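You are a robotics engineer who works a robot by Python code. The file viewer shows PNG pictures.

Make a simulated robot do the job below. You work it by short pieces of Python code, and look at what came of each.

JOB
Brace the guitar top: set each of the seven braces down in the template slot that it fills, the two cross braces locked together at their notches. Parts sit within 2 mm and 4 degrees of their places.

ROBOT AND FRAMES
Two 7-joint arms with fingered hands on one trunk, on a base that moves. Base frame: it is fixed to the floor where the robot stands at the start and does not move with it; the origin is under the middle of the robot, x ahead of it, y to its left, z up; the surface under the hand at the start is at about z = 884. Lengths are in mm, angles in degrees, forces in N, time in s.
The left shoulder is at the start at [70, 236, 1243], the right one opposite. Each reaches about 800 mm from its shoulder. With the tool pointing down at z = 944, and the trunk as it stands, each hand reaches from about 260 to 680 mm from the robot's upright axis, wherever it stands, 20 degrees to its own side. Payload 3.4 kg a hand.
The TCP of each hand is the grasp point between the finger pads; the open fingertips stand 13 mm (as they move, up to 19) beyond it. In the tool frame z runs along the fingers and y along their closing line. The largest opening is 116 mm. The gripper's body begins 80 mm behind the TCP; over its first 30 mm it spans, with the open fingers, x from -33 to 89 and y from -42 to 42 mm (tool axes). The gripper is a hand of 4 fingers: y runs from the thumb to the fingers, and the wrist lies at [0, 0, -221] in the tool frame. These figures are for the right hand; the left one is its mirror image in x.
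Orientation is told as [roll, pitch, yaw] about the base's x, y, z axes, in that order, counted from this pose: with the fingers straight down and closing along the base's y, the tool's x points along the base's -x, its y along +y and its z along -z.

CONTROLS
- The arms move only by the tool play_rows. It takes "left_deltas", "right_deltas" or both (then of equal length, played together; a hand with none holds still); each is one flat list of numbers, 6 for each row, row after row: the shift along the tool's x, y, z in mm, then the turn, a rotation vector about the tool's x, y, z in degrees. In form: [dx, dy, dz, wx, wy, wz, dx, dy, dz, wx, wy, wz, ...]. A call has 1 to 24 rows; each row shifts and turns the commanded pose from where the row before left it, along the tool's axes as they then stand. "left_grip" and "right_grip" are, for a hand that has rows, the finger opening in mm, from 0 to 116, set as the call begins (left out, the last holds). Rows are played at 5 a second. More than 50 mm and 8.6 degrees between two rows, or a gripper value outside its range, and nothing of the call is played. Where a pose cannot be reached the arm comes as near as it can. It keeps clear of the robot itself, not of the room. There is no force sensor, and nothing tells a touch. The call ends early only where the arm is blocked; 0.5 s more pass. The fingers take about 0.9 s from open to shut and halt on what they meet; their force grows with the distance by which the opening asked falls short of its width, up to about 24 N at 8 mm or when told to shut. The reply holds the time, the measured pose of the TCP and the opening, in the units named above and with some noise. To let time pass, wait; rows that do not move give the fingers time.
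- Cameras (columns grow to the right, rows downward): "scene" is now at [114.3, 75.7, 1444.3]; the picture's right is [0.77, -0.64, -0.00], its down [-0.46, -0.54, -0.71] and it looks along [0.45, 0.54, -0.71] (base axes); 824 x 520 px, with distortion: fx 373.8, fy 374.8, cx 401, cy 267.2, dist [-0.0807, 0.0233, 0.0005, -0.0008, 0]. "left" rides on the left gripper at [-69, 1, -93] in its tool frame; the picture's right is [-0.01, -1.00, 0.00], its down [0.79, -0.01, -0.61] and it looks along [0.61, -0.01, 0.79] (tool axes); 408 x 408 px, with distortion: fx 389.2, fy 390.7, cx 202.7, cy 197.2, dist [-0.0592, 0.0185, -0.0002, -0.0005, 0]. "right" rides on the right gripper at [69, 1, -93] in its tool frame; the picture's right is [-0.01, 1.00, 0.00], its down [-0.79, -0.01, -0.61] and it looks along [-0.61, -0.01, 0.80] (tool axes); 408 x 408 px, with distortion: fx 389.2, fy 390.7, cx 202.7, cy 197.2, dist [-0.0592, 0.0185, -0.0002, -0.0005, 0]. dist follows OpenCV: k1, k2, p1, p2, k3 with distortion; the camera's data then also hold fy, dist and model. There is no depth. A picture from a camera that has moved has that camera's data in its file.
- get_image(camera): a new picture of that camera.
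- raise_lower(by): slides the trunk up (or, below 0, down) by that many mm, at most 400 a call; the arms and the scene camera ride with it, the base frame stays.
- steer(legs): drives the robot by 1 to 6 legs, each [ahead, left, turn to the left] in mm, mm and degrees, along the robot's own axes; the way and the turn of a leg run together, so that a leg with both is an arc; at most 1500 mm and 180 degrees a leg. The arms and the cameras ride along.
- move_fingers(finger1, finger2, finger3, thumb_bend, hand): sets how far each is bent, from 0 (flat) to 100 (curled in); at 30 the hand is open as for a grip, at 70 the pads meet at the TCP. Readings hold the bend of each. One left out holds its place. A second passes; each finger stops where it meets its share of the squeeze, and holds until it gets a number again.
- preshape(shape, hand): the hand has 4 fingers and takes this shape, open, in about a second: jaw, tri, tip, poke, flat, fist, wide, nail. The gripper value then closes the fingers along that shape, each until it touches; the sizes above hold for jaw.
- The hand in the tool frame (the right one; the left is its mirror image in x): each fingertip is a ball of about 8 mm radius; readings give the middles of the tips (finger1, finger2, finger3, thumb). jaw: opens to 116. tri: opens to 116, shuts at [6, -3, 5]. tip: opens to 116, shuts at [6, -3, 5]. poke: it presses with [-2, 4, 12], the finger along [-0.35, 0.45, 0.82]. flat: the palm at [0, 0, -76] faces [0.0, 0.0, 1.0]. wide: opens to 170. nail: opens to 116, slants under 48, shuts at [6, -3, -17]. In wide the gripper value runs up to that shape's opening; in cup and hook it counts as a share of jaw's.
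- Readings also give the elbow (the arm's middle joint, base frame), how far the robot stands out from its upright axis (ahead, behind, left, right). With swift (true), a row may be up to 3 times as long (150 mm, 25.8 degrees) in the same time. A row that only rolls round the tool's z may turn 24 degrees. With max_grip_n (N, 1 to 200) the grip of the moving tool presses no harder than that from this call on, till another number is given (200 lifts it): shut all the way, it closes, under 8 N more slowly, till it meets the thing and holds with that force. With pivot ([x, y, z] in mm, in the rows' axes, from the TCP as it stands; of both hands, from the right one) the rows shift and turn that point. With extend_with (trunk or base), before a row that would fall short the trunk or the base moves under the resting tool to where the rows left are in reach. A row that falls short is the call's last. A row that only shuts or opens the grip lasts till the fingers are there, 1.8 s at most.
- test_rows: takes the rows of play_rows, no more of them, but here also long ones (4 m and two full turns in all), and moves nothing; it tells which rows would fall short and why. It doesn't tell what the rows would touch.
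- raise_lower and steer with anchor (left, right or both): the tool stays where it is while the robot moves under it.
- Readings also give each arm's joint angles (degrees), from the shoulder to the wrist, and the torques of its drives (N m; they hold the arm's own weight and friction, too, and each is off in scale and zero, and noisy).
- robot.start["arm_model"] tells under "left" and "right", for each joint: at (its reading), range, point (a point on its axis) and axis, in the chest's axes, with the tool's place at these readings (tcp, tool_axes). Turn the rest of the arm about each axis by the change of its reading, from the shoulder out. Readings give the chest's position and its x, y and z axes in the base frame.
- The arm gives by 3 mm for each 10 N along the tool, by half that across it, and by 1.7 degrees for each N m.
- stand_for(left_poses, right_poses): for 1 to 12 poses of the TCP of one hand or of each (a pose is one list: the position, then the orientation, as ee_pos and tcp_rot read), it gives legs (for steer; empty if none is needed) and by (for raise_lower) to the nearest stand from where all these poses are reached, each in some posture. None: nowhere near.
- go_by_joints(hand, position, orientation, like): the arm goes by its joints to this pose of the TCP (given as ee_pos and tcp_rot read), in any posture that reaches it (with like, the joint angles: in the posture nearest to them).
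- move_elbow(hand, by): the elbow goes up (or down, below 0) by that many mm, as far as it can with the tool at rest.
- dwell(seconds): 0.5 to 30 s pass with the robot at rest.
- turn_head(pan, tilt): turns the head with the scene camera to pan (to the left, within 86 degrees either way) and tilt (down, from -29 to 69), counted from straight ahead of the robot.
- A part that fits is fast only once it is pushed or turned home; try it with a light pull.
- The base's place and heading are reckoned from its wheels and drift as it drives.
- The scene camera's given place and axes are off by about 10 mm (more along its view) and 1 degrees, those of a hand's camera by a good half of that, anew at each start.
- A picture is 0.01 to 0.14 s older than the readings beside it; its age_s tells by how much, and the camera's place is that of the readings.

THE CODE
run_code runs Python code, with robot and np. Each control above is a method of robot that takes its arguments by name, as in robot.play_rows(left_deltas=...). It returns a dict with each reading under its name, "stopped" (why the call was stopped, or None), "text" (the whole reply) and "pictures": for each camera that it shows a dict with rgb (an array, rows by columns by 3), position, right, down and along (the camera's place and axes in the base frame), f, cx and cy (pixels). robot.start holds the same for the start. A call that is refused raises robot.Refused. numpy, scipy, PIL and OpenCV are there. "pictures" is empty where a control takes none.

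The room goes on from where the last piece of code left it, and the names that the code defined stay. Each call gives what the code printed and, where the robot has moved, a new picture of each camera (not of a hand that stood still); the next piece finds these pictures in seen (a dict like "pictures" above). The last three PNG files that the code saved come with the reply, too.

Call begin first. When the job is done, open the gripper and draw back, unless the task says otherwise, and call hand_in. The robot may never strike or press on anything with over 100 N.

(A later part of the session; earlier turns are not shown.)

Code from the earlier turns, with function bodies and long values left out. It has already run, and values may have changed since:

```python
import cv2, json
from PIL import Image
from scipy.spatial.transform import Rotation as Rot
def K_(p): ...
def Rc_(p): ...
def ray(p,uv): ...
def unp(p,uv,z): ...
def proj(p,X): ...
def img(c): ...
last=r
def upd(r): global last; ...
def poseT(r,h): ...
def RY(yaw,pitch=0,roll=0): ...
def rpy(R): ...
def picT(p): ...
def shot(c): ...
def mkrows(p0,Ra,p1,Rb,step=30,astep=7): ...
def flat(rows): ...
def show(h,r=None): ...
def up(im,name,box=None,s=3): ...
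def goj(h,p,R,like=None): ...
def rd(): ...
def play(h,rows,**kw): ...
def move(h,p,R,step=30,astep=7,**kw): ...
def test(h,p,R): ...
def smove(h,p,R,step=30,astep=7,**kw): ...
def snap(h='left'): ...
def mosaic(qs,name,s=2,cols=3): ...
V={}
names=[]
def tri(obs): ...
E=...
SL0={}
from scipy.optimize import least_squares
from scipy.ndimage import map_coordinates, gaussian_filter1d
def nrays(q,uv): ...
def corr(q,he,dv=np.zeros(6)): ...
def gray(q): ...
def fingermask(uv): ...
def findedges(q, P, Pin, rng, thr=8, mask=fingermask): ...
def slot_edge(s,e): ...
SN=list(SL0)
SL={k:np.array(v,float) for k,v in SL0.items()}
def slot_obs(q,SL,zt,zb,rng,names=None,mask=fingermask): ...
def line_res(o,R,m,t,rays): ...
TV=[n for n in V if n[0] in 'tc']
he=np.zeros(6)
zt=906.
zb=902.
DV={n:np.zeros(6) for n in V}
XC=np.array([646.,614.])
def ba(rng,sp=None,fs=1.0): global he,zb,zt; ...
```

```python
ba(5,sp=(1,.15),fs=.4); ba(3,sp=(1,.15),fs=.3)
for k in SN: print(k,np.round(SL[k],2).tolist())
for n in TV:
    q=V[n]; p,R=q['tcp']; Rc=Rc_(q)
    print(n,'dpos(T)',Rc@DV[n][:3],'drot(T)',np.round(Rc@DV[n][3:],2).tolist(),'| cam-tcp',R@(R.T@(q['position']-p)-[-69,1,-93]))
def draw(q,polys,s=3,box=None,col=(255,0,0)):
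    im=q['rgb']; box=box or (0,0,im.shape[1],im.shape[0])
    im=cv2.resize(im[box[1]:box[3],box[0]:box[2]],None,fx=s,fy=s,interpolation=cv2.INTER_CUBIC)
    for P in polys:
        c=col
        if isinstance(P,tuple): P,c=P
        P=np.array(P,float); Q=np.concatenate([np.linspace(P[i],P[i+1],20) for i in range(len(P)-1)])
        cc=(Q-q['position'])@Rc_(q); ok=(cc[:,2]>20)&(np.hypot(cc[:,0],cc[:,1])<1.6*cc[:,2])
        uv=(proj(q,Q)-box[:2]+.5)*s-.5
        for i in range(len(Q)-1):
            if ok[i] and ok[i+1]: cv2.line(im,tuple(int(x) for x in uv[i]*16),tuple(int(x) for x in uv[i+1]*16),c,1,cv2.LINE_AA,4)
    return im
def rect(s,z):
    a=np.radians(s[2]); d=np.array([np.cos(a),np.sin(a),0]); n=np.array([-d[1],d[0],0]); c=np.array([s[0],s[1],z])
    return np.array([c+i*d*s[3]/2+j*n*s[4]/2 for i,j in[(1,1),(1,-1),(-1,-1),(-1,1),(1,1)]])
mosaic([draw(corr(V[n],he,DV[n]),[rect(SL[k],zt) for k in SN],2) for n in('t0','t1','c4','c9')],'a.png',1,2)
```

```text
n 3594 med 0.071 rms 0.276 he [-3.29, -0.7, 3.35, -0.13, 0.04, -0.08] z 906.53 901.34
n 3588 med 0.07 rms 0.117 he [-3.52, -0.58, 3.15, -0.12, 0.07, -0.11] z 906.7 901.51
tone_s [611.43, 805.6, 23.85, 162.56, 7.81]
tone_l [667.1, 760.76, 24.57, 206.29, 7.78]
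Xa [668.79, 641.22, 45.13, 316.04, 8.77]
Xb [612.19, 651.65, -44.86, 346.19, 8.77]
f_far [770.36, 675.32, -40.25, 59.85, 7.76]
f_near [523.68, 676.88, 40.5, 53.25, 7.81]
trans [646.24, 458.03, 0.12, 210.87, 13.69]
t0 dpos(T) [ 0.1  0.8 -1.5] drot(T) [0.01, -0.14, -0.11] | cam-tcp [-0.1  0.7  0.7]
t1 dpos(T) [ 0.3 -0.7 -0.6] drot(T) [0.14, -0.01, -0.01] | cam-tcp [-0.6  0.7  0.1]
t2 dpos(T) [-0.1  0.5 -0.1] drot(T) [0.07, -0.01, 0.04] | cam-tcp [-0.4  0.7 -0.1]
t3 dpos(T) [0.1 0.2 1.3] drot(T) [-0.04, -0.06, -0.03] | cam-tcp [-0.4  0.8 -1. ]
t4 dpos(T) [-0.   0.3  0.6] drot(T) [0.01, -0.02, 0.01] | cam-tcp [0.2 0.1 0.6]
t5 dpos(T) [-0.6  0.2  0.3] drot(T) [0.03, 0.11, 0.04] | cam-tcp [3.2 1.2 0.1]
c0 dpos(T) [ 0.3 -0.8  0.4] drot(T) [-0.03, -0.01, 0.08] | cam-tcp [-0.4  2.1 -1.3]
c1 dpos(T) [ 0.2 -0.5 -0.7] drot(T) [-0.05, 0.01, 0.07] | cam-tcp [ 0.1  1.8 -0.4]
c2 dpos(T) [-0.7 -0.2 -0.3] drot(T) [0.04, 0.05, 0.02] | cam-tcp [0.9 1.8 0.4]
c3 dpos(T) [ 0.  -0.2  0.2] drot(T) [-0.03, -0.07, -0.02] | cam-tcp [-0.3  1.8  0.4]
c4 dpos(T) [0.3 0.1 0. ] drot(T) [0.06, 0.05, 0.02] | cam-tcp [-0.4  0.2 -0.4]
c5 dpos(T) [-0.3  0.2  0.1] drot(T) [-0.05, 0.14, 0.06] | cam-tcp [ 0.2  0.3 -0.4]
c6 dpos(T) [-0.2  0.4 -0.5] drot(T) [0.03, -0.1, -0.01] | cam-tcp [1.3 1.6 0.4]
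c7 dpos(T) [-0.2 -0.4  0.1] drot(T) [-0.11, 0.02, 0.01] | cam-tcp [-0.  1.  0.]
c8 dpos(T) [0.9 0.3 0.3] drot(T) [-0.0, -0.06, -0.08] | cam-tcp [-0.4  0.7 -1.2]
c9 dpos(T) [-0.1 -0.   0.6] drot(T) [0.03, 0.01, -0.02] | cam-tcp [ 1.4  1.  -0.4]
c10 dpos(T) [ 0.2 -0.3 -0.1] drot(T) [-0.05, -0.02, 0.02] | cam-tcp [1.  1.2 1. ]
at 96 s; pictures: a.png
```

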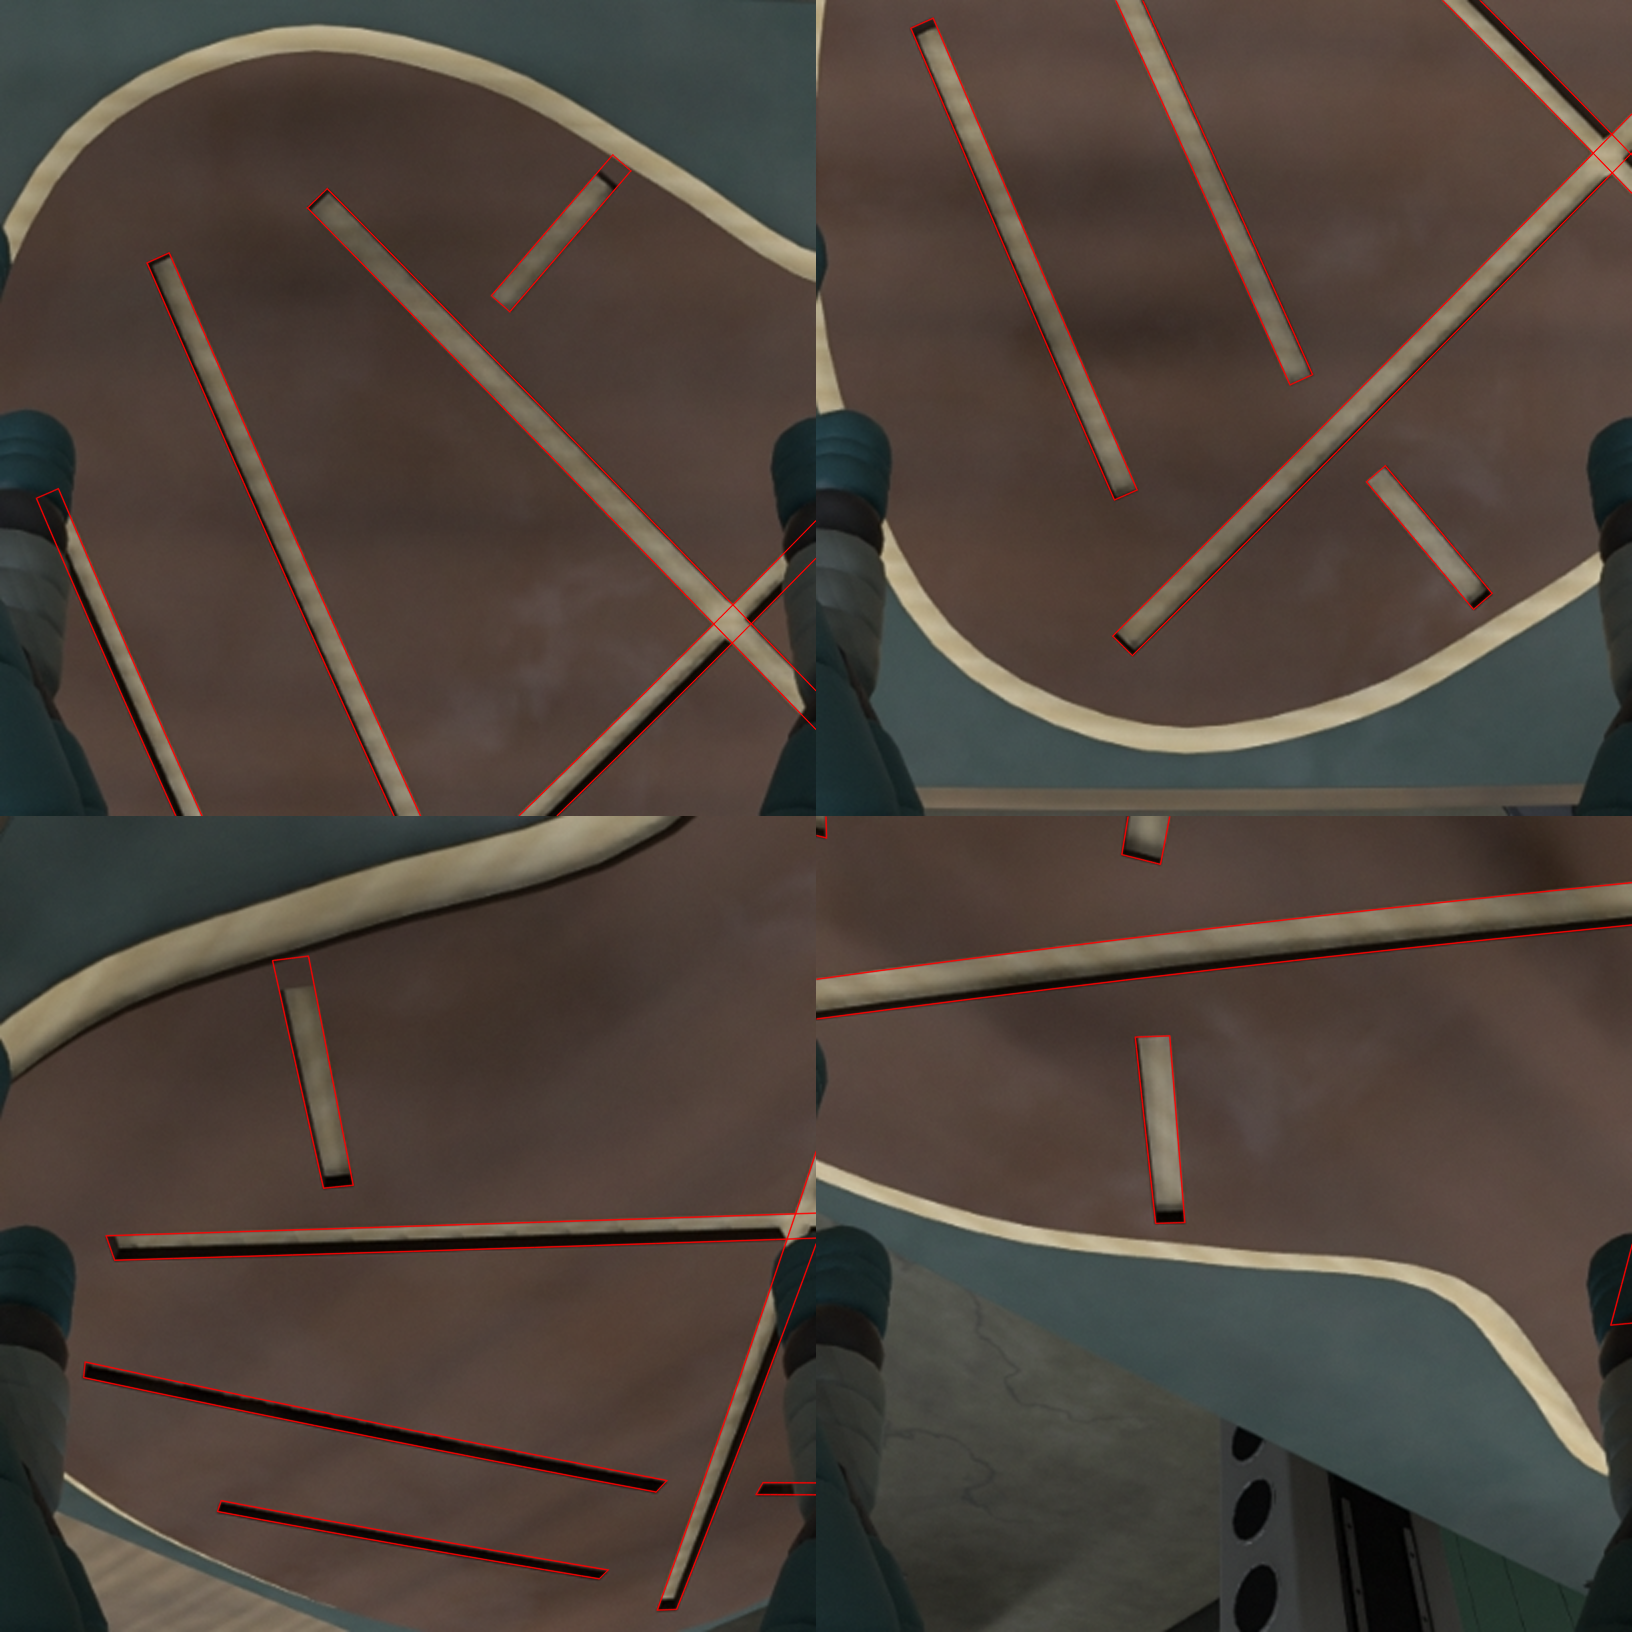

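```python
a=np.radians(SL['f_far'][2]); SL['f_far'][:2]-=3.3*np.array([np.cos(a),np.sin(a)]); SL['f_far'][3]=53.3
ba(3,sp=(1,.15),fs=.3)
for k in SN: print(k,np.round(SL[k],2).tolist())
C={n:corr(V[n],he,DV[n]) for n in V}
print('tray screw',tri([(C['b0'],(81.5,88)),(C['s1'],(386,55.5))]))
print('tray screw',tri([(C['b3'],(289,294)),(C['s5'],(318,274)),(C['s0'],(40.5,312.5))]))
print('X1 far',tri([(C['b0'],(216,139)),(C['b1'],(87.5,102.5)),(C['s1'],(297.5,200))]))
EB={'f1':[('b0',(119,196)),('b0',(151,123))],'X1':[('b3',(106,267)),('b0',(216,139))],'tone_l':[('b3',(160,168)),('b0',(272,209))],'X2':[('b3',(201,281)),('b0',(316,106))],'tone_s':[('b0',(357,389)),('b0',(363,138))],'trans':[('b4',(187,304)),('b0',(145,329))],'f2':[('b3',(251,265)),('b3',(268,188))]}
BR={}
for k,v in EB.items():
    P=np.array([unp(C[n],[uv],899)[0] for n,uv in v]); d=P[1]-P[0]
    BR[k]=np.array([*P.mean(0)[:2],np.degrees(np.arctan2(d[1],d[0])),np.linalg.norm(d),{'trans':13,'X1':8,'X2':8}.get(k,7),905,899,12 if k[0]=='f' else 45])
    print(k,BR[k])
def bprof(b):
    a=np.radians(b[2]); d=np.array([np.cos(a),np.sin(a),0]); n=np.array([-d[1],d[0],0]); c=np.array([b[0],b[1],0])
    xs=[-b[3]/2,-b[3]/2+b[7],b[3]/2-b[7],b[3]/2]; zs=[b[6],b[5],b[5],b[6]]
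    A=[c+x*d+n*b[4]/2+[0,0,z] for x,z in zip(xs,zs)]; B=[c+x*d-n*b[4]/2+[0,0,z] for x,z in zip(xs,zs)]
    return np.array(A+B[::-1]+A[:1])
mosaic([draw(C[n],[bprof(b) for b in BR.values()],2) for n in('s0','s1','s3','s4')],'a.png',1,2)
```

```text
n 3596 med 0.069 rms 0.117 he [-3.54, -0.61, 3.14, -0.12, 0.07, -0.1] z 906.68 901.48
tone_s [611.49, 805.68, 23.84, 162.45, 7.8]
tone_l [667.08, 760.79, 24.56, 206.25, 7.78]
Xa [668.76, 641.24, 45.12, 316.01, 8.77]
Xb [612.18, 651.68, -44.87, 346.22, 8.77]
f_far [767.82, 677.49, -40.26, 53.22, 7.75]
f_near [523.65, 676.94, 40.49, 53.26, 7.81]
trans [646.19, 458.03, 0.11, 210.9, 13.7]
tray screw (array([832.3, 334. , 890.9]), [[-0.1, -0.1], [-0.2, 0.0]])
tray screw (array([461.3, 121.4, 890. ]), [[-0.2, -0.4], [0.7, 1.1], [0.3, -0.7]])
X1 far (array([797.8, 246.4, 899.5]), [[-1.0, -0.2], [0.7, -0.4], [-0.6, 0.4]])
f1 [784.6 297.  -23.5  50.3   7.  905.  899.   12. ]
X1 [640.7 245.4   0.1 314.1   8.  905.  899.   45. ]
tone_l [651.5 209.4   0.3 204.6   7.  905.  899.   45. ]
X2 [646.9 182.4  -0.1 344.8   8.  905.  899.   45. ]
tone_s [718.3 152.4  -0.6 161.9   7.  905.  899.   45. ]
trans [572.4 292.2  -1.  209.3  13.  905.  899.   45. ]
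f2 [511.7 145.6  -9.6  52.1   7.  905.  899.   12. ]
at 96 s; pictures: a.png
```

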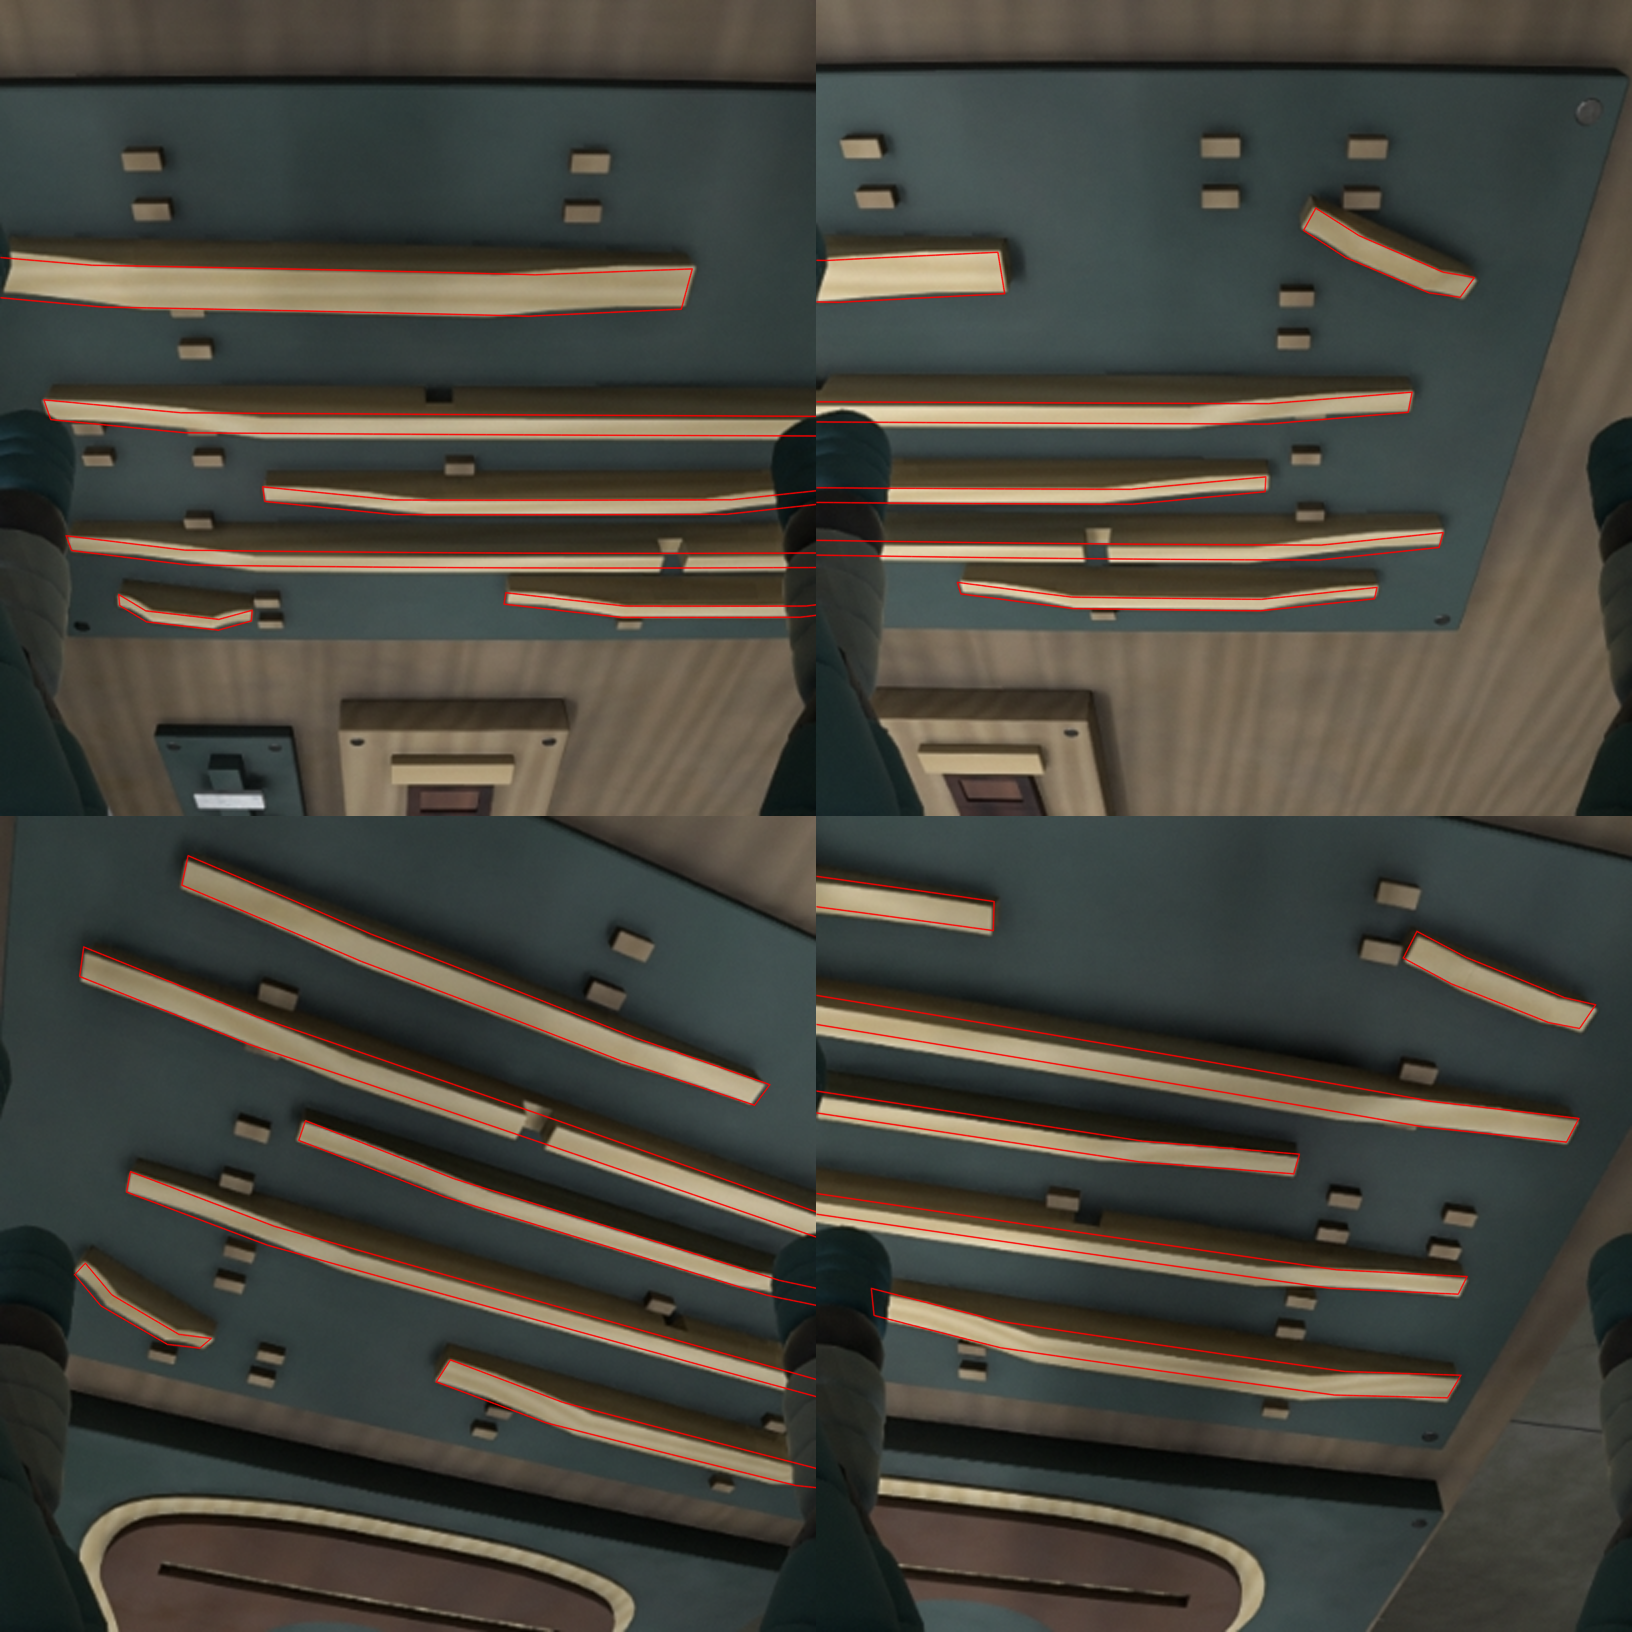

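```python
BN=list(BR); BV=[n for n in V if n[0] in 'bs']
# brace: u,v,ang,L,W,zH,zEnd,taper,zMid
for k in BN:
    b=BR[k]; H=908 if k in('X1','X2','trans') else 905
    BR[k]=np.array([*b[:5],H,899,b[3]*.25,899+(H-899)*.3])
def bsegs(b):
    a=np.radians(b[2]); d=np.array([np.cos(a),np.sin(a),0]); n=np.array([-d[1],d[0],0]); c=np.array([b[0],b[1],0]); Z=np.array([0,0,1.])
    h=b[3]/2; xs=[-h,-h+b[7]/2,-h+b[7],h-b[7],h-b[7]/2,h]; zs=[b[6],b[8],b[5],b[5],b[8],b[6]]
    S=[]
    for sg in(1,-1):
        for i in range(5): S.append((c+xs[i]*d+zs[i]*Z+sg*n*b[4]/2,c+xs[i+1]*d+zs[i+1]*Z+sg*n*b[4]/2,-sg*n))
    for sg in(1,-1): S.append((c+sg*h*d+b[6]*Z+n*b[4]/2,c+sg*h*d+b[6]*Z-n*b[4]/2,-sg*d))
    return S
def seg_obs(q,S,rng,mask=fingermask,thr=10,sp=3):
    obs=[]
    for j,(A,B,nin) in enumerate(S):
        Ln=np.linalg.norm(B-A); mg=min(2.,Ln/4)
        P=A+np.linspace(mg,Ln-mg,max(3,int(Ln/sp)))[:,None]*(B-A)/Ln
        uv=findedges(q,P,P+nin*2,rng,thr=thr,mask=mask)
        if len(uv)>=2: obs.append((j,nrays(q,uv)))
    return obs
def bab(rng,fs):
    O={(n,k):seg_obs(corr(V[n],he,DV[n]),bsegs(BR[k]),rng) for n in BV for k in BN}
    RC={n:Rc_(V[n]) for n in BV}
    x0=np.r_[np.concatenate([BR[k] for k in BN]),np.concatenate([DV[n] for n in BV])]
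    def f(x):
        S={k:bsegs(x[9*i:9*i+9]) for i,k in enumerate(BN)}; out=[]
        for i,n in enumerate(BV):
            dv=x[63+6*i:69+6*i]
            o=V[n]['position']+RC[n]@(he[:3]+dv[:3]); R=RC[n]@Rot.from_rotvec(np.radians(he[3:]+dv[3:])).as_matrix()
            for k in BN:
                for j,rays in O[n,k]:
                    A,B,_=S[k][j]; out.append(line_res(o,R,A,B-A,rays))
            out.append(dv/np.array([1,1,1,.15,.15,.15])*.5)
        return np.concatenate(out)
    r=least_squares(f,x0,loss='soft_l1',f_scale=fs,max_nfev=8,x_scale='jac'); x=r.x
    for i,k in enumerate(BN): BR[k]=x[9*i:9*i+9]
    for i,n in enumerate(BV): DV[n]=x[63+6*i:69+6*i]
    print('n',len(r.fun),'med',np.median(np.abs(r.fun)).round(3),'rms',r.fun.std().round(3))
bab(4,.5); bab(2.5,.3)
for k in BN: print(k,np.round(BR[k],2).tolist())
for n in BV: print(n,Rc_(V[n])@DV[n][:3],np.round(Rc_(V[n])@DV[n][3:],2).tolist())
C={n:corr(V[n],he,DV[n]) for n in V}
def bl(b): return [np.array([A,B]) for A,B,_ in bsegs(b)]
mosaic([draw(C[n],sum([bl(b)+[(rect(b,890.),(0,255,255))] for b in BR.values()],[]),2) for n in('s0','s1','s3','s4')],'a.png',1,2)
```

```text
n 5659 med 0.345 rms 0.578
n 5885 med 0.093 rms 0.198
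f1 [784.88, 296.48, -24.09, 52.6, 6.97, 904.54, 899.06, 14.34, 900.41]
X1 [640.69, 245.33, 0.09, 315.32, 7.93, 907.58, 898.68, 71.63, 901.66]
tone_l [651.9, 209.56, 0.38, 205.7, 6.96, 905.49, 898.89, 56.32, 900.77]
X2 [646.74, 182.57, 0.05, 345.65, 7.93, 907.54, 898.54, 73.94, 901.85]
tone_s [718.81, 152.6, -0.49, 162.0, 6.92, 905.46, 898.85, 44.57, 900.74]
trans [572.46, 292.69, -1.15, 209.87, 12.92, 907.61, 898.79, 58.29, 901.47]
f2 [511.07, 145.65, -9.65, 52.57, 6.92, 904.61, 899.13, 14.38, 900.35]
b0 [-0.2 -0.1 -0.8] [-0.01, -0.06, 0.01]
b1 [-0.4 -1.2  1.2] [-0.18, 0.07, 0.02]
b2 [-1.1 -0.5 -0.4] [-0.11, -0.09, -0.02]
b3 [-0.1 -0.1 -0.1] [-0.04, 0.03, -0.11]
b4 [0.4 0.1 1.2] [-0.0, -0.08, -0.03]
s0 [-0.3 -1.1 -0.9] [-0.04, -0.03, -0.08]
s1 [-0.2  0.1  0.5] [-0.05, -0.03, -0.01]
s2 [-0.7 -0.6  1.3] [-0.12, 0.09, -0.02]
s3 [ 0.2 -0.8  1.1] [-0.01, 0.06, -0.13]
s4 [-0.  -0.7  0.1] [-0.1, -0.03, -0.08]
s5 [-0.  -0.4  0.8] [-0.21, 0.11, -0.11]
at 96 s; pictures: a.png
```

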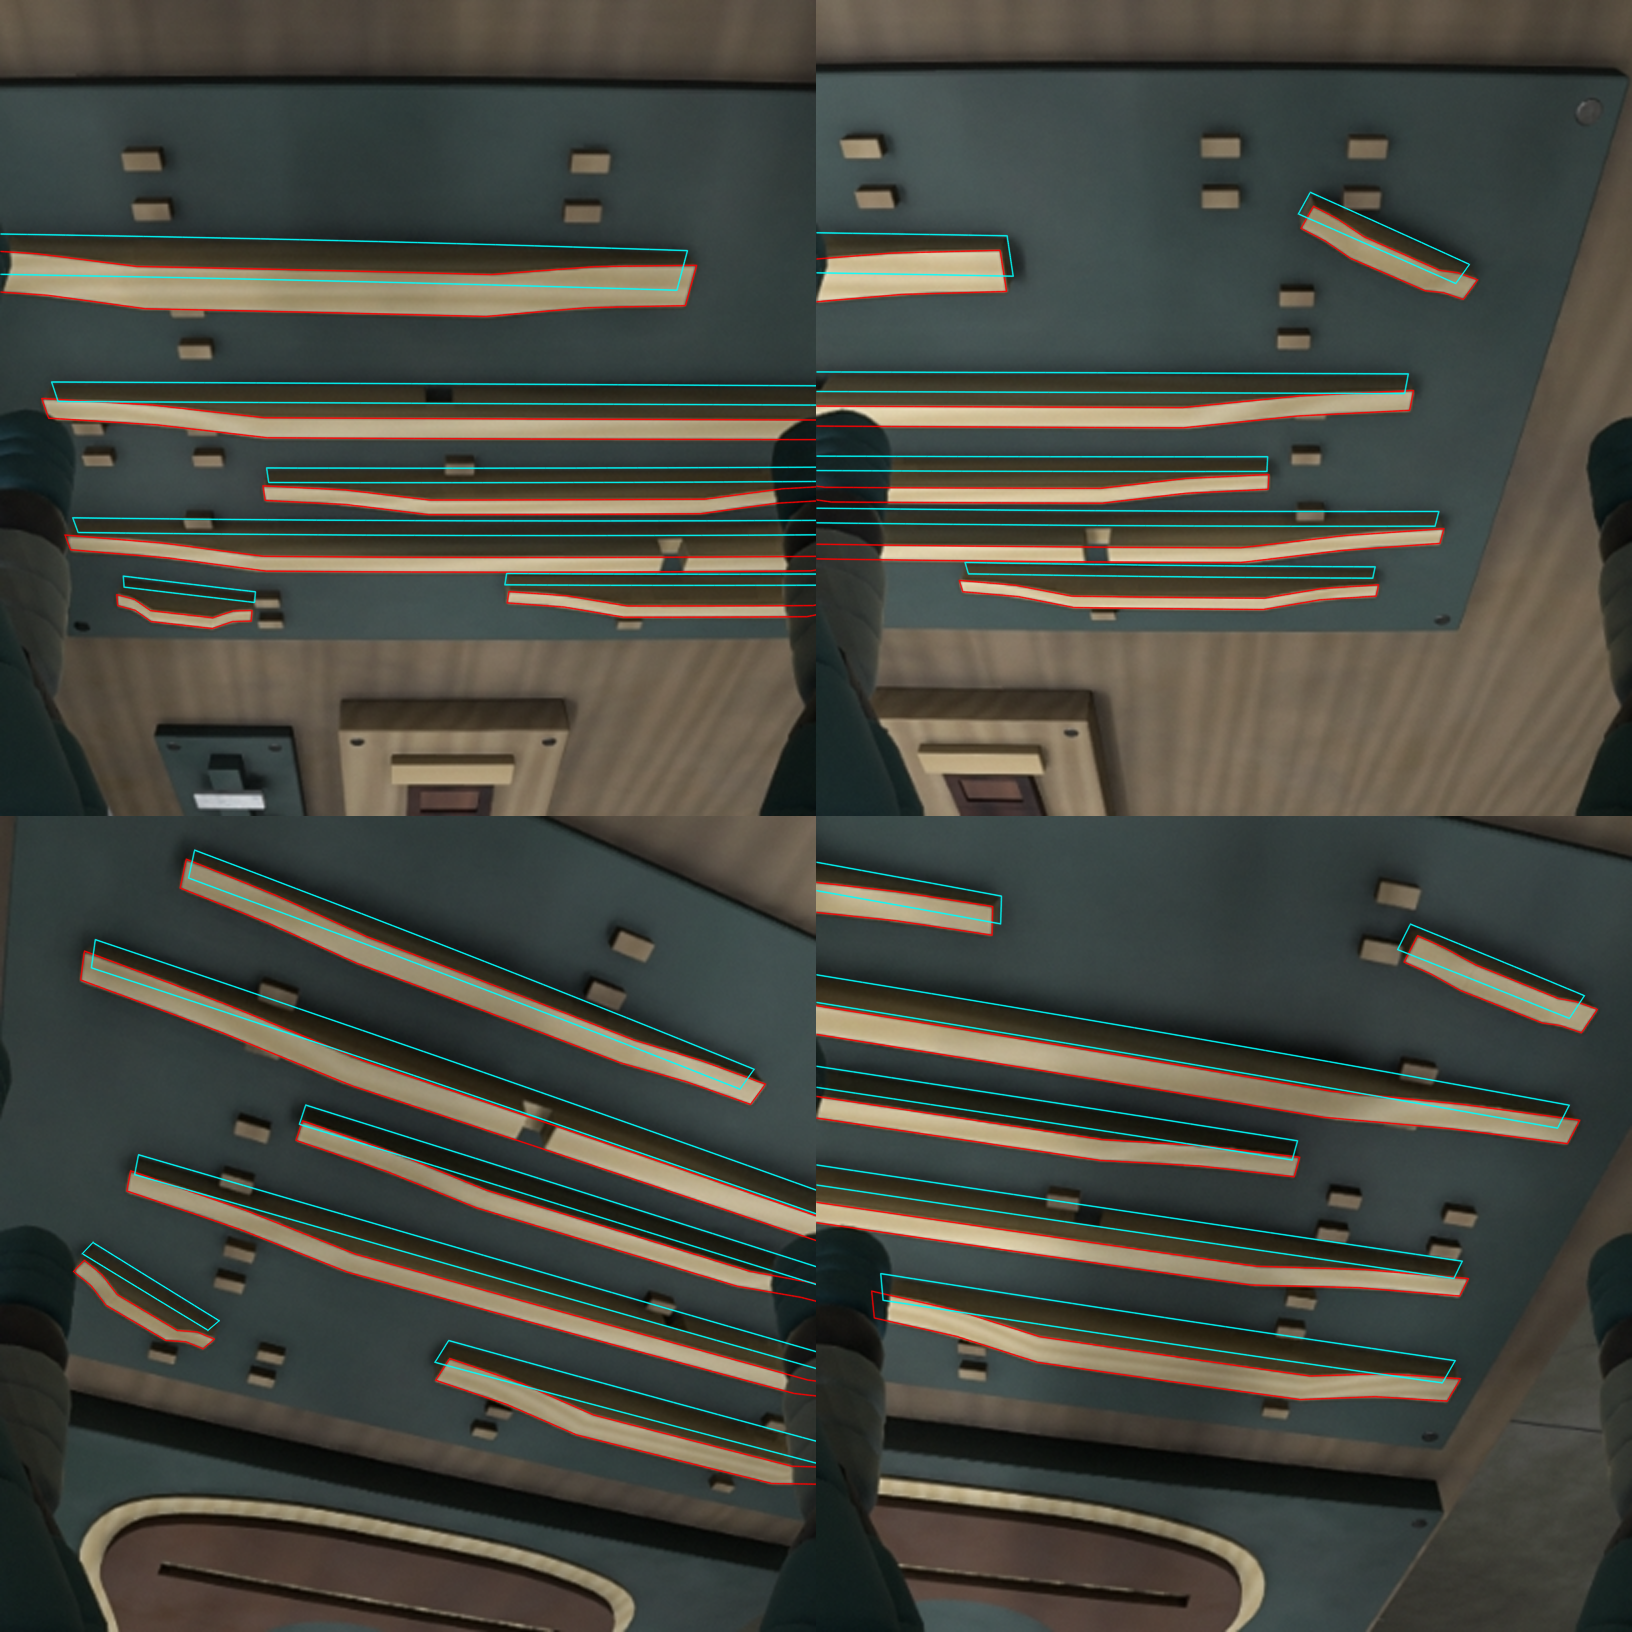

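```python
def loc_t(q,dv0=None,mask=fingermask,rngs=(6,3,2),names=None,sp=(1.5,.25),verbose=False):
    dv=np.zeros(6) if dv0 is None else dv0.copy(); Rc=Rc_(q)
    ED={(k,e):slot_edge(SL[k],e) for k in SN for e in range(4)}
    for rng in rngs:
        O=slot_obs(corr(q,he,dv),SL,zt,zb,rng,names,mask)
        def f(x):
            o=q['position']+Rc@(he[:3]+x[:3]); R=Rc@Rot.from_rotvec(np.radians(he[3:]+x[3:])).as_matrix()
            return np.concatenate([line_res(o,R,ED[k,e][0]+[0,0,zb if w else zt],ED[k,e][1],rays) for k,e,w,rays in O]+[x/np.array([sp[0]]*3+[sp[1]]*3)*.5])
        r=least_squares(f,dv,loss='soft_l1',f_scale=.3); dv=r.x
    c=corr(q,he,dv); c['dv']=dv; c['fit']=(len(r.fun),round(float(np.median(np.abs(r.fun))),3))
    return c
# nominal camera in tool frame
Ms=[V[n]['tcp'][1].T@Rc_(V[n]) for n in V]; Rtc0=Rot.from_matrix(np.array(Ms)).mean().as_matrix()
ptc0=np.mean([V[n]['tcp'][1].T@(V[n]['position']-V[n]['tcp'][0]) for n in V],0)
print(ptc0,np.std([V[n]['tcp'][1].T@(V[n]['position']-V[n]['tcp'][0]) for n in V],0))
ptc=np.array([-69,1,-93.])+Rtc0@he[:3]; Rtc=Rtc0@Rot.from_rotvec(np.radians(he[3:])).as_matrix(); print(ptc)
def tcp_of(c):
    R=Rc_(c)@Rtc.T; return c['position']-R@ptc,R
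smove('left',[660,620,960],RY(0))
def rep(tag):
    q=shot('left'); c=loc_t(q); p,R=tcp_of(c); p2,R2=tcp_of(corr(q,he)); p3,R3=poseT(last,'left')
    print(tag,'vis',np.round(p,2).tolist(),np.round(rpy(R),2).tolist(),'cam',p2,np.round(rpy(R2),2).tolist(),'read',p3,rpy(R3),c['fit'])
for i in range(3): rep('rest'); rd()
for d in ([0,.3,0,0,0,0],[0,.3,0,0,0,0],[0,-.6,0,0,0,0],[.5,0,0,0,0,0],[-.5,0,0,0,0,0],[0,0,0,0,0,.2],[0,0,0,0,0,.2],[0,0,0,0,0,-.4],[0,0,2,0,0,0],[0,0,2,0,0,0],[0,0,-4,0,0,0]):
    play('left',[d]); rd(); rep(str(d))
play('left',[[0]*6]*5,left_grip=14); print(last['left_fingertips'],last['left_gripper_width'],last['left_bend'])
```

```text
[-69.1   1.6 -92.8] [1.2 0.9 0.7]
[-67.6   4.5 -90.1]
rest vis [660.21, 620.95, 961.76] [-0.08, -0.03, 0.47] cam [660.4 620.1 961.3] [0.15, -0.1, 0.37] read [659.4 619.8 962. ] [ 0.1 -0.1  0.4] (189, 0.056)
rest vis [660.11, 620.77, 961.32] [-0.14, -0.03, 0.47] cam [660.4 620.  961.1] [0.11, -0.09, 0.43] read [659.5 619.7 961.7] [ 0.1 -0.1  0.4] (189, 0.06)
rest vis [660.1, 620.82, 961.37] [-0.13, -0.03, 0.5] cam [660.4 620.1 961.1] [0.11, -0.09, 0.46] read [659.5 619.8 961.8] [ 0.1 -0.1  0.4] (189, 0.062)
[0, 0.3, 0, 0, 0, 0] vis [660.12, 620.82, 961.41] [-0.12, -0.04, 0.5] cam [660.4 620.1 961.1] [0.11, -0.09, 0.46] read [659.5 619.8 961.8] [ 0.1 -0.1  0.4] (189, 0.064)
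[0, 0.3, 0, 0, 0, 0] vis [660.1, 620.84, 961.38] [-0.13, -0.03, 0.5] cam [660.4 620.1 961.1] [0.11, -0.09, 0.46] read [659.4 619.8 961.8] [ 0.1 -0.1  0.4] (189, 0.063)
[0, -0.6, 0, 0, 0, 0] vis [660.11, 620.82, 961.41] [-0.12, -0.04, 0.5] cam [660.4 620.1 961.1] [0.11, -0.09, 0.46] read [659.5 619.8 961.8] [ 0.1 -0.1  0.4] (189, 0.066)
[0.5, 0, 0, 0, 0, 0] vis [660.1, 620.83, 961.38] [-0.13, -0.03, 0.5] cam [660.4 620.1 961.1] [0.11, -0.09, 0.46] read [659.5 619.8 961.8] [ 0.1 -0.1  0.4] (189, 0.068)
[-0.5, 0, 0, 0, 0, 0] vis [660.11, 620.83, 961.39] [-0.12, -0.03, 0.5] cam [660.4 620.1 961.1] [0.11, -0.09, 0.46] read [659.5 619.8 961.8] [ 0.1 -0.1  0.4] (189, 0.062)
[0, 0, 0, 0, 0, 0.2] vis [660.29, 620.6, 961.98] [-0.1, 0.01, -0.01] cam [659.9 619.8 963.1] [-0.0, -0.05, -0.04] read [659.5 619.6 962.2] [ 0.  -0.2 -0.1] (189, 0.057)
[0, 0, 0, 0, 0, 0.2] vis [660.34, 620.41, 961.32] [-0.13, 0.01, -0.0] cam [659.5 620.2 961.8] [0.05, -0.04, 0.09] read [659.7 619.3 961.6] [-0.1 -0.1 -0.2] (189, 0.053)
[0, 0, 0, 0, 0, -0.4] vis [660.34, 620.45, 961.35] [-0.14, 0.01, 0.01] cam [659.4 620.3 961.8] [0.05, -0.04, 0.09] read [659.7 619.4 961.6] [-0.1 -0.1 -0.2] (189, 0.052)
[0, 0, 2, 0, 0, 0] vis [660.07, 621.01, 959.31] [-0.14, 0.03, 0.0] cam [660.2 621.9 959.6] [0.11, 0.02, -0.04] read [659.  619.5 960. ] [-0.  -0.1 -0.1] (189, 0.053)
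[0, 0, 2, 0, 0, 0] vis [660.36, 620.67, 956.76] [-0.04, 0.02, -0.03] cam [659.7 620.1 958.3] [0.09, 0.08, -0.07] read [660.  618.7 956.6] [-0.  -0.1 -0.1] (191, 0.061)
[0, 0, -4, 0, 0, 0] vis [660.26, 620.6, 960.4] [-0.13, 0.01, 0.0] cam [660.4 620.2 960.2] [-0.04, -0.13, 0.0] read [660.7 619.  961. ] [ 0.  -0.1 -0. ] (189, 0.049)
[[-19.4, 14.6, 4.7], [18.9, 15.0, 5.5], [19.6, -15.4, 5.0], [-19.3, -14.7, 5.2]] 13.3 [65.0, 65.0, 65.0, 66.0]
at 114 s; pictures: scene, left
```

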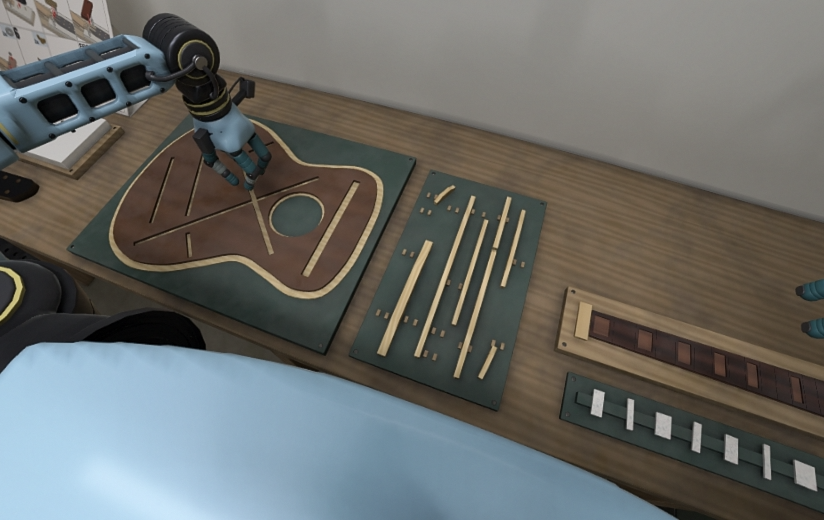

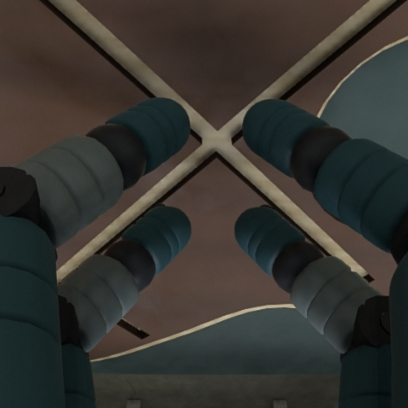

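```python
import time
qc=shot('left')
def gripmask_from(q):
    g=q['rgb'].astype(int); m=np.zeros(g.shape[:2],np.uint8)
    for poly in ([(0,165),(85,130),(130,100),(165,92),(195,120),(190,145),(150,175),(125,200),(65,250),(65,408),(0,408)],[(408,160),(345,125),(300,100),(265,93),(238,120),(242,145),(280,175),(315,205),(390,255),(408,260)],[(50,280),(120,238),(165,200),(195,215),(195,245),(160,280),(135,310),(98,345),(98,408),(0,408)],[(408,300),(370,290),(310,238),(262,200),(230,215),(232,245),(265,282),(295,315),(335,350),(335,408),(408,408)]):
        cv2.fillPoly(m,[np.array(poly,np.int32)],1)
    return cv2.dilate(m,np.ones((9,9),np.uint8))
GM=gripmask_from(qc)
def gmask(uv):
    x=np.clip(uv[:,0].round().astype(int),0,407); y=np.clip(uv[:,1].round().astype(int),0,407); return GM[y,x]>0
play('left',[[0]*6]*5,left_grip=116)
def vis():
    q=shot('left'); c=loc_t(q); p,R=tcp_of(c); return p,rpy(R)
t0=time.time()
for d,n in (([0,.4,0,0,0,0],7),([0,-.4,0,0,0,0],7),([.4,0,0,0,0,0],6),([-.4,0,0,0,0,0],6),([0,0,0,0,0,.12],7),([0,0,0,0,0,-.12],7)):
    p0,a0=vis(); print(d)
    for i in range(n):
        play('left',[d]); p,a=vis(); print('   ',np.round(p-p0,2).tolist(),np.round(a-a0,2).tolist(),last['t'])
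print(time.time()-t0)
```

```text
[0, 0.4, 0, 0, 0, 0]
    [-0.25, 0.67, 0.27] [-0.04, 0.01, 0.01] 116.2
    [-0.23, 0.83, 0.49] [-0.01, 0.01, 0.01] 116.4
    [-0.23, 0.87, 0.53] [-0.0, 0.01, -0.01] 116.8
    [-0.5, 1.6, 0.91] [0.01, -0.01, -0.0] 117.1
    [0.09, 2.8, 0.05] [-0.1, 0.04, 0.02] 117.7
    [0.16, 2.27, 0.96] [0.0, 0.01, -0.01] 118.0
    [0.15, 2.37, 0.92] [-0.02, 0.01, 0.0] 118.3
[0, -0.4, 0, 0, 0, 0]
    [0.0, -0.01, 0.05] [0.02, 0.0, -0.0] 118.6
    [-0.01, -0.03, 0.1] [0.02, 0.0, -0.01] 119.0
    [-0.3, -1.55, 0.86] [0.07, -0.02, -0.04] 119.6
    [-0.42, -1.7, 0.99] [0.07, -0.02, -0.03] 119.8
    [-0.37, -1.63, 0.98] [0.07, -0.02, -0.02] 120.1
    [-0.4, -1.74, 0.2] [-0.02, 0.0, 0.0] 120.4
    [-0.45, -1.8, 0.18] [-0.01, 0.01, -0.0] 120.7
[0.4, 0, 0, 0, 0, 0]
    [-0.67, -0.69, 0.79] [0.03, -0.04, -0.02] 121.3
    [-0.79, -0.72, 0.85] [0.04, -0.04, -0.02] 121.5
    [-0.5, -0.96, 0.47] [0.12, -0.02, -0.03] 121.8
    [-1.9, -0.49, 0.66] [0.02, -0.01, -0.01] 122.5
    [-1.8, -0.69, 0.02] [0.01, -0.0, -0.01] 122.9
    [-2.07, 0.11, 0.36] [-0.01, 0.0, 0.0] 123.2
[-0.4, 0, 0, 0, 0, 0]
    [0.06, 0.03, 0.07] [0.01, -0.01, 0.0] 123.5
    [0.92, 0.19, -0.27] [0.04, -0.01, 0.01] 124.1
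    [1.13, 0.17, -0.44] [0.04, -0.02, -0.0] 124.3
    [2.53, -0.71, -1.06] [0.03, 0.02, -0.01] 125.0
    [2.21, -0.73, -0.36] [0.03, -0.04, -0.01] 125.3
    [2.3, -0.68, -0.44] [0.02, -0.01, -0.0] 125.6
[0, 0, 0, 0, 0, 0.12]
    [-0.06, -0.02, -0.0] [0.0, -0.01, -0.01] 125.9
    [-0.03, -0.02, 0.01] [0.01, -0.01, -0.01] 126.2
    [-0.03, -0.03, 0.04] [0.01, -0.01, -0.01] 126.5
    [-0.03, -0.03, -0.01] [0.02, -0.0, -0.01] 126.8
    [-0.04, -0.02, -0.0] [0.01, 0.0, -0.01] 127.1
    [-0.01, -0.12, -0.52] [0.11, -0.29, -0.37] 127.5
    [0.82, -0.04, -0.21] [0.23, -0.4, -0.51] 128.0
[0, 0, 0, 0, 0, -0.12]
    [0.24, -0.05, 0.15] [-0.01, -0.01, -0.01] 128.2
    [-0.09, 0.63, 0.34] [-0.05, -0.0, 0.0] 128.7
    [-0.11, 0.78, 0.54] [-0.04, -0.01, 0.0] 128.9
    [-0.7, -0.55, 0.02] [-0.02, 0.02, 0.4] 129.5
    [-0.6, -0.73, -0.09] [-0.04, 0.06, 0.49] 129.7
    [-0.88, -0.11, 0.21] [-0.05, 0.05, 0.51] 130.2
    [-0.92, 0.08, 0.27] [-0.06, 0.05, 0.52] 130.4
125.6315221786499
at 130 s; pictures: scene, left
```

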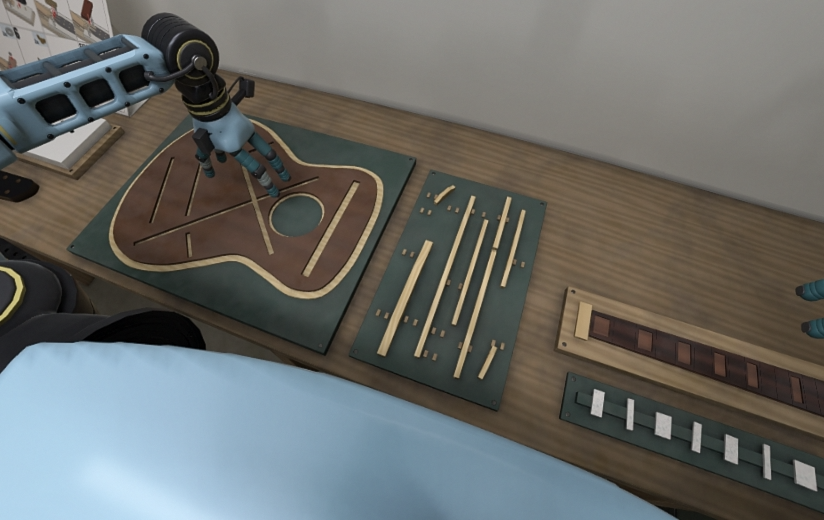

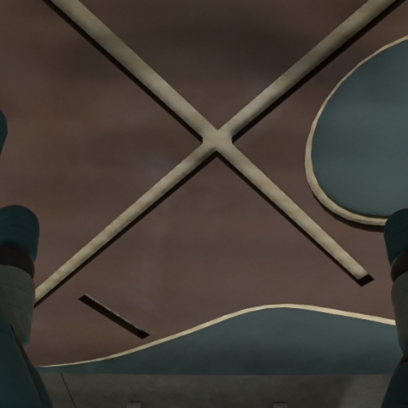

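```python
def camtool(q):
    o=dict(q); o['position']=ptc.copy(); o['right'],o['down'],o['along']=Rtc.T; return o
def ball(c,cam,r=8):
    c=np.array(c,float); d=c-cam; d/=np.linalg.norm(d); a=np.cross(d,[0,1,0]); a/=np.linalg.norm(a); b=np.cross(d,a)
    t=np.linspace(0,2*np.pi,25); return c+r*(np.cos(t)[:,None]*a+np.sin(t)[:,None]*b)
tips=[[-19.4,14.6,4.7],[18.9,15.0,5.5],[19.6,-15.4,5.0],[-19.3,-14.7,5.2]]
qq=dict(qc); qq['rgb']=np.clip(255*(qc['rgb']/255.)**.6,0,255).astype(np.uint8)
Image.fromarray(draw(camtool(qq),[ball(t,ptc) for t in tips],5,(110,70,320,290))).save('a.png')
b=BR['trans']
smove('left',[600,330,960],RY(b[2]),left_grip=30)
smove('left',[b[0],b[1],935],RY(b[2]),step=15); show('left'); print(last['left_fingertips'])
```

```text
left p [572.4 291.1 931.8] rpy [-0.0, 0.2, -1.3] w 30.8 J [69.6, 41.6, -87.5, 126.5, -108.8, 90.1, -6.7]
[[-18.2, 23.0, 3.6], [18.0, 23.4, 4.2], [18.4, -23.2, 4.5], [-18.7, -23.4, 4.8]]
at 135 s; pictures: scene, left, a.png
```

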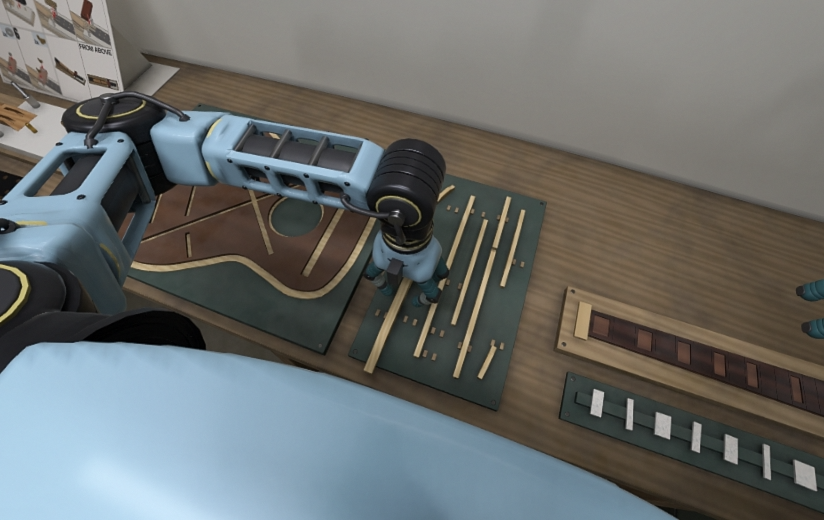

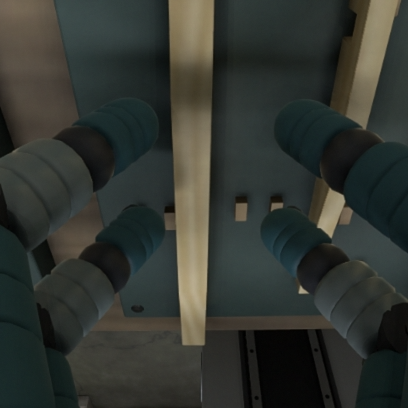

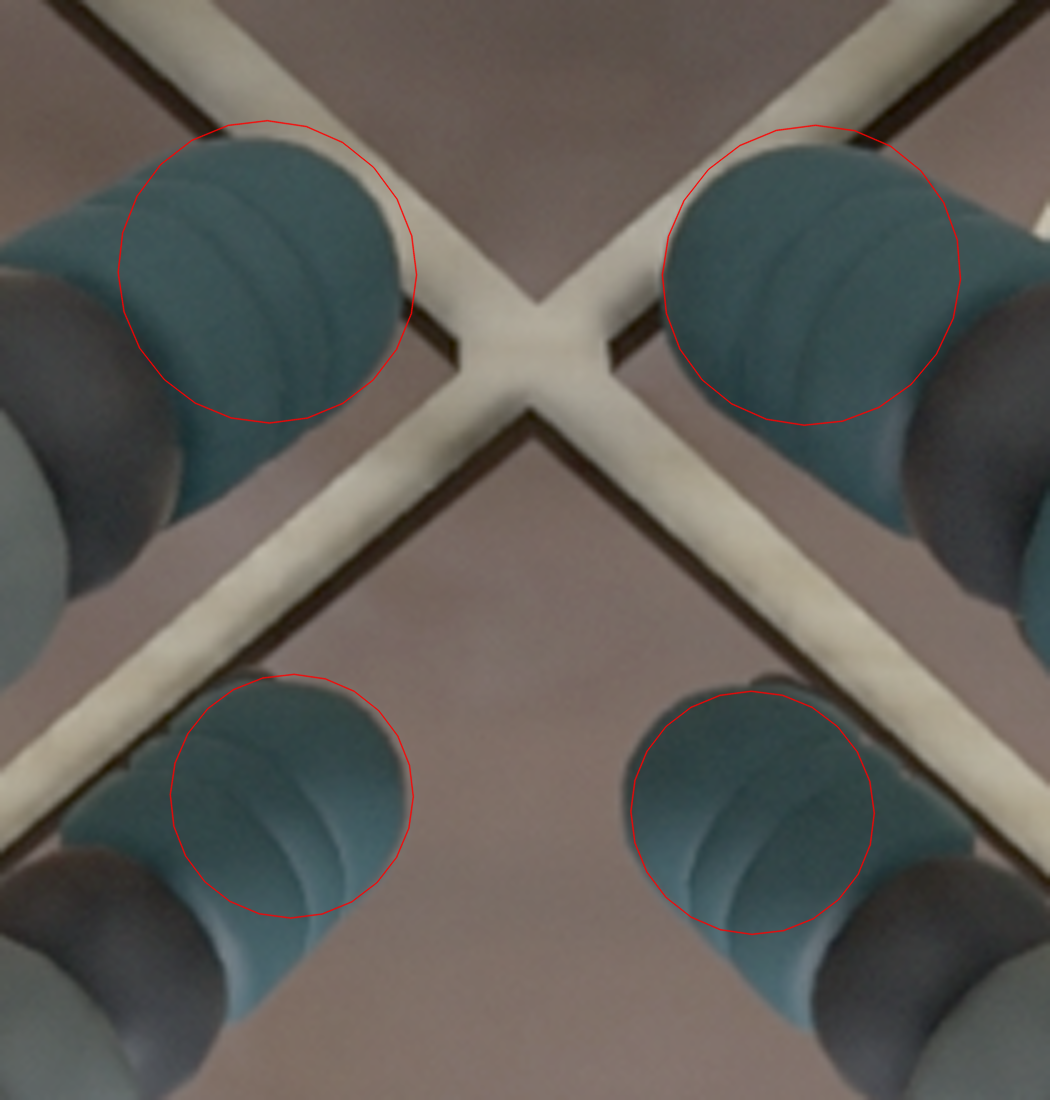

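```python
print(last['text'])
q1=shot('left'); c=corr(q1,he)
A=draw(c,sum([bl(b) for b in BR.values()],[]),2)
print(unp(c,[(192.5,345)],898.8),unp(c,[(191,5),(191,150)],907.6))
smove('left',[572,292,1000],RY(0),step=15)
smove('left',[620,270,1020],RY(0,-15),left_grip=116)
q2=snap(); B=draw(corr(q2,he),sum([bl(b) for b in BR.values()],[]),2)
mosaic([A,B],'a.png',1,2)
```

```text
t: 134.8
left_ee_pos: [434.2, 473.1, 931.8]
left_tcp_rot: [0.0, 0.2, 19.2]
left_gripper_width: 30.8
left_shape: jaw
left_bend: [59.0, 59.0, 59.0, 60.0]
left_fingertips: [[-18.2, 23.0, 3.6], [18.0, 23.4, 4.2], [18.4, -23.2, 4.5], [-18.7, -23.4, 4.8]]
left_joint angles: [69.6, 41.6, -87.5, 126.5, -108.8, 90.1, -6.7]
left_joint torques: [10.22, 0.98, 5.21, 1.55, 0.0, -0.13, -0.07]
left_elbow: [273.2, 733.5, 1165.4]
right_ee_pos: [594.1, 54.4, 1149.7]
right_tcp_rot: [0.2, -0.1, 20.5]
right_gripper_width: 115.9
right_shape: jaw
right_bend: [30.0, 30.0, 30.0, 30.0]
right_fingertips: [[19.2, 66.6, 5.2], [-18.9, 66.6, 5.3], [-19.3, -66.2, 5.5], [19.8, -66.1, 5.0]]
right_joint angles: [119.0, 88.1, -93.0, 124.4, -73.9, 110.4, 129.2]
right_joint torques: [4.54, -4.28, 5.98, -2.31, -0.17, -0.07, 0.15]
right_elbow: [424.7, -174.9, 1258.1]
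left joints allow a turn about the tool's z of: [170.0, -190.0]
trunk travel left (down, up): [-747.0, 193.0]
robot x, y, heading: [150.5, 264.8, 20.7]
stands out: [433.0, 263.0, 456.0, 574.0]
chest position: [153.6, 266.5, 1239.9]
chest axes: [[0.9368, 0.3497, -0.002], [-0.3497, 0.9368, 0.0008], [0.0021, -0.0001, 1.0]]
head pan, tilt: [19.9, 62.1]
[[438.7 302.5 898.8]] [[617.8 297.7 907.6]
 [572.2 299.1 907.6]]
at 138 s; pictures: scene, left, a.png
```

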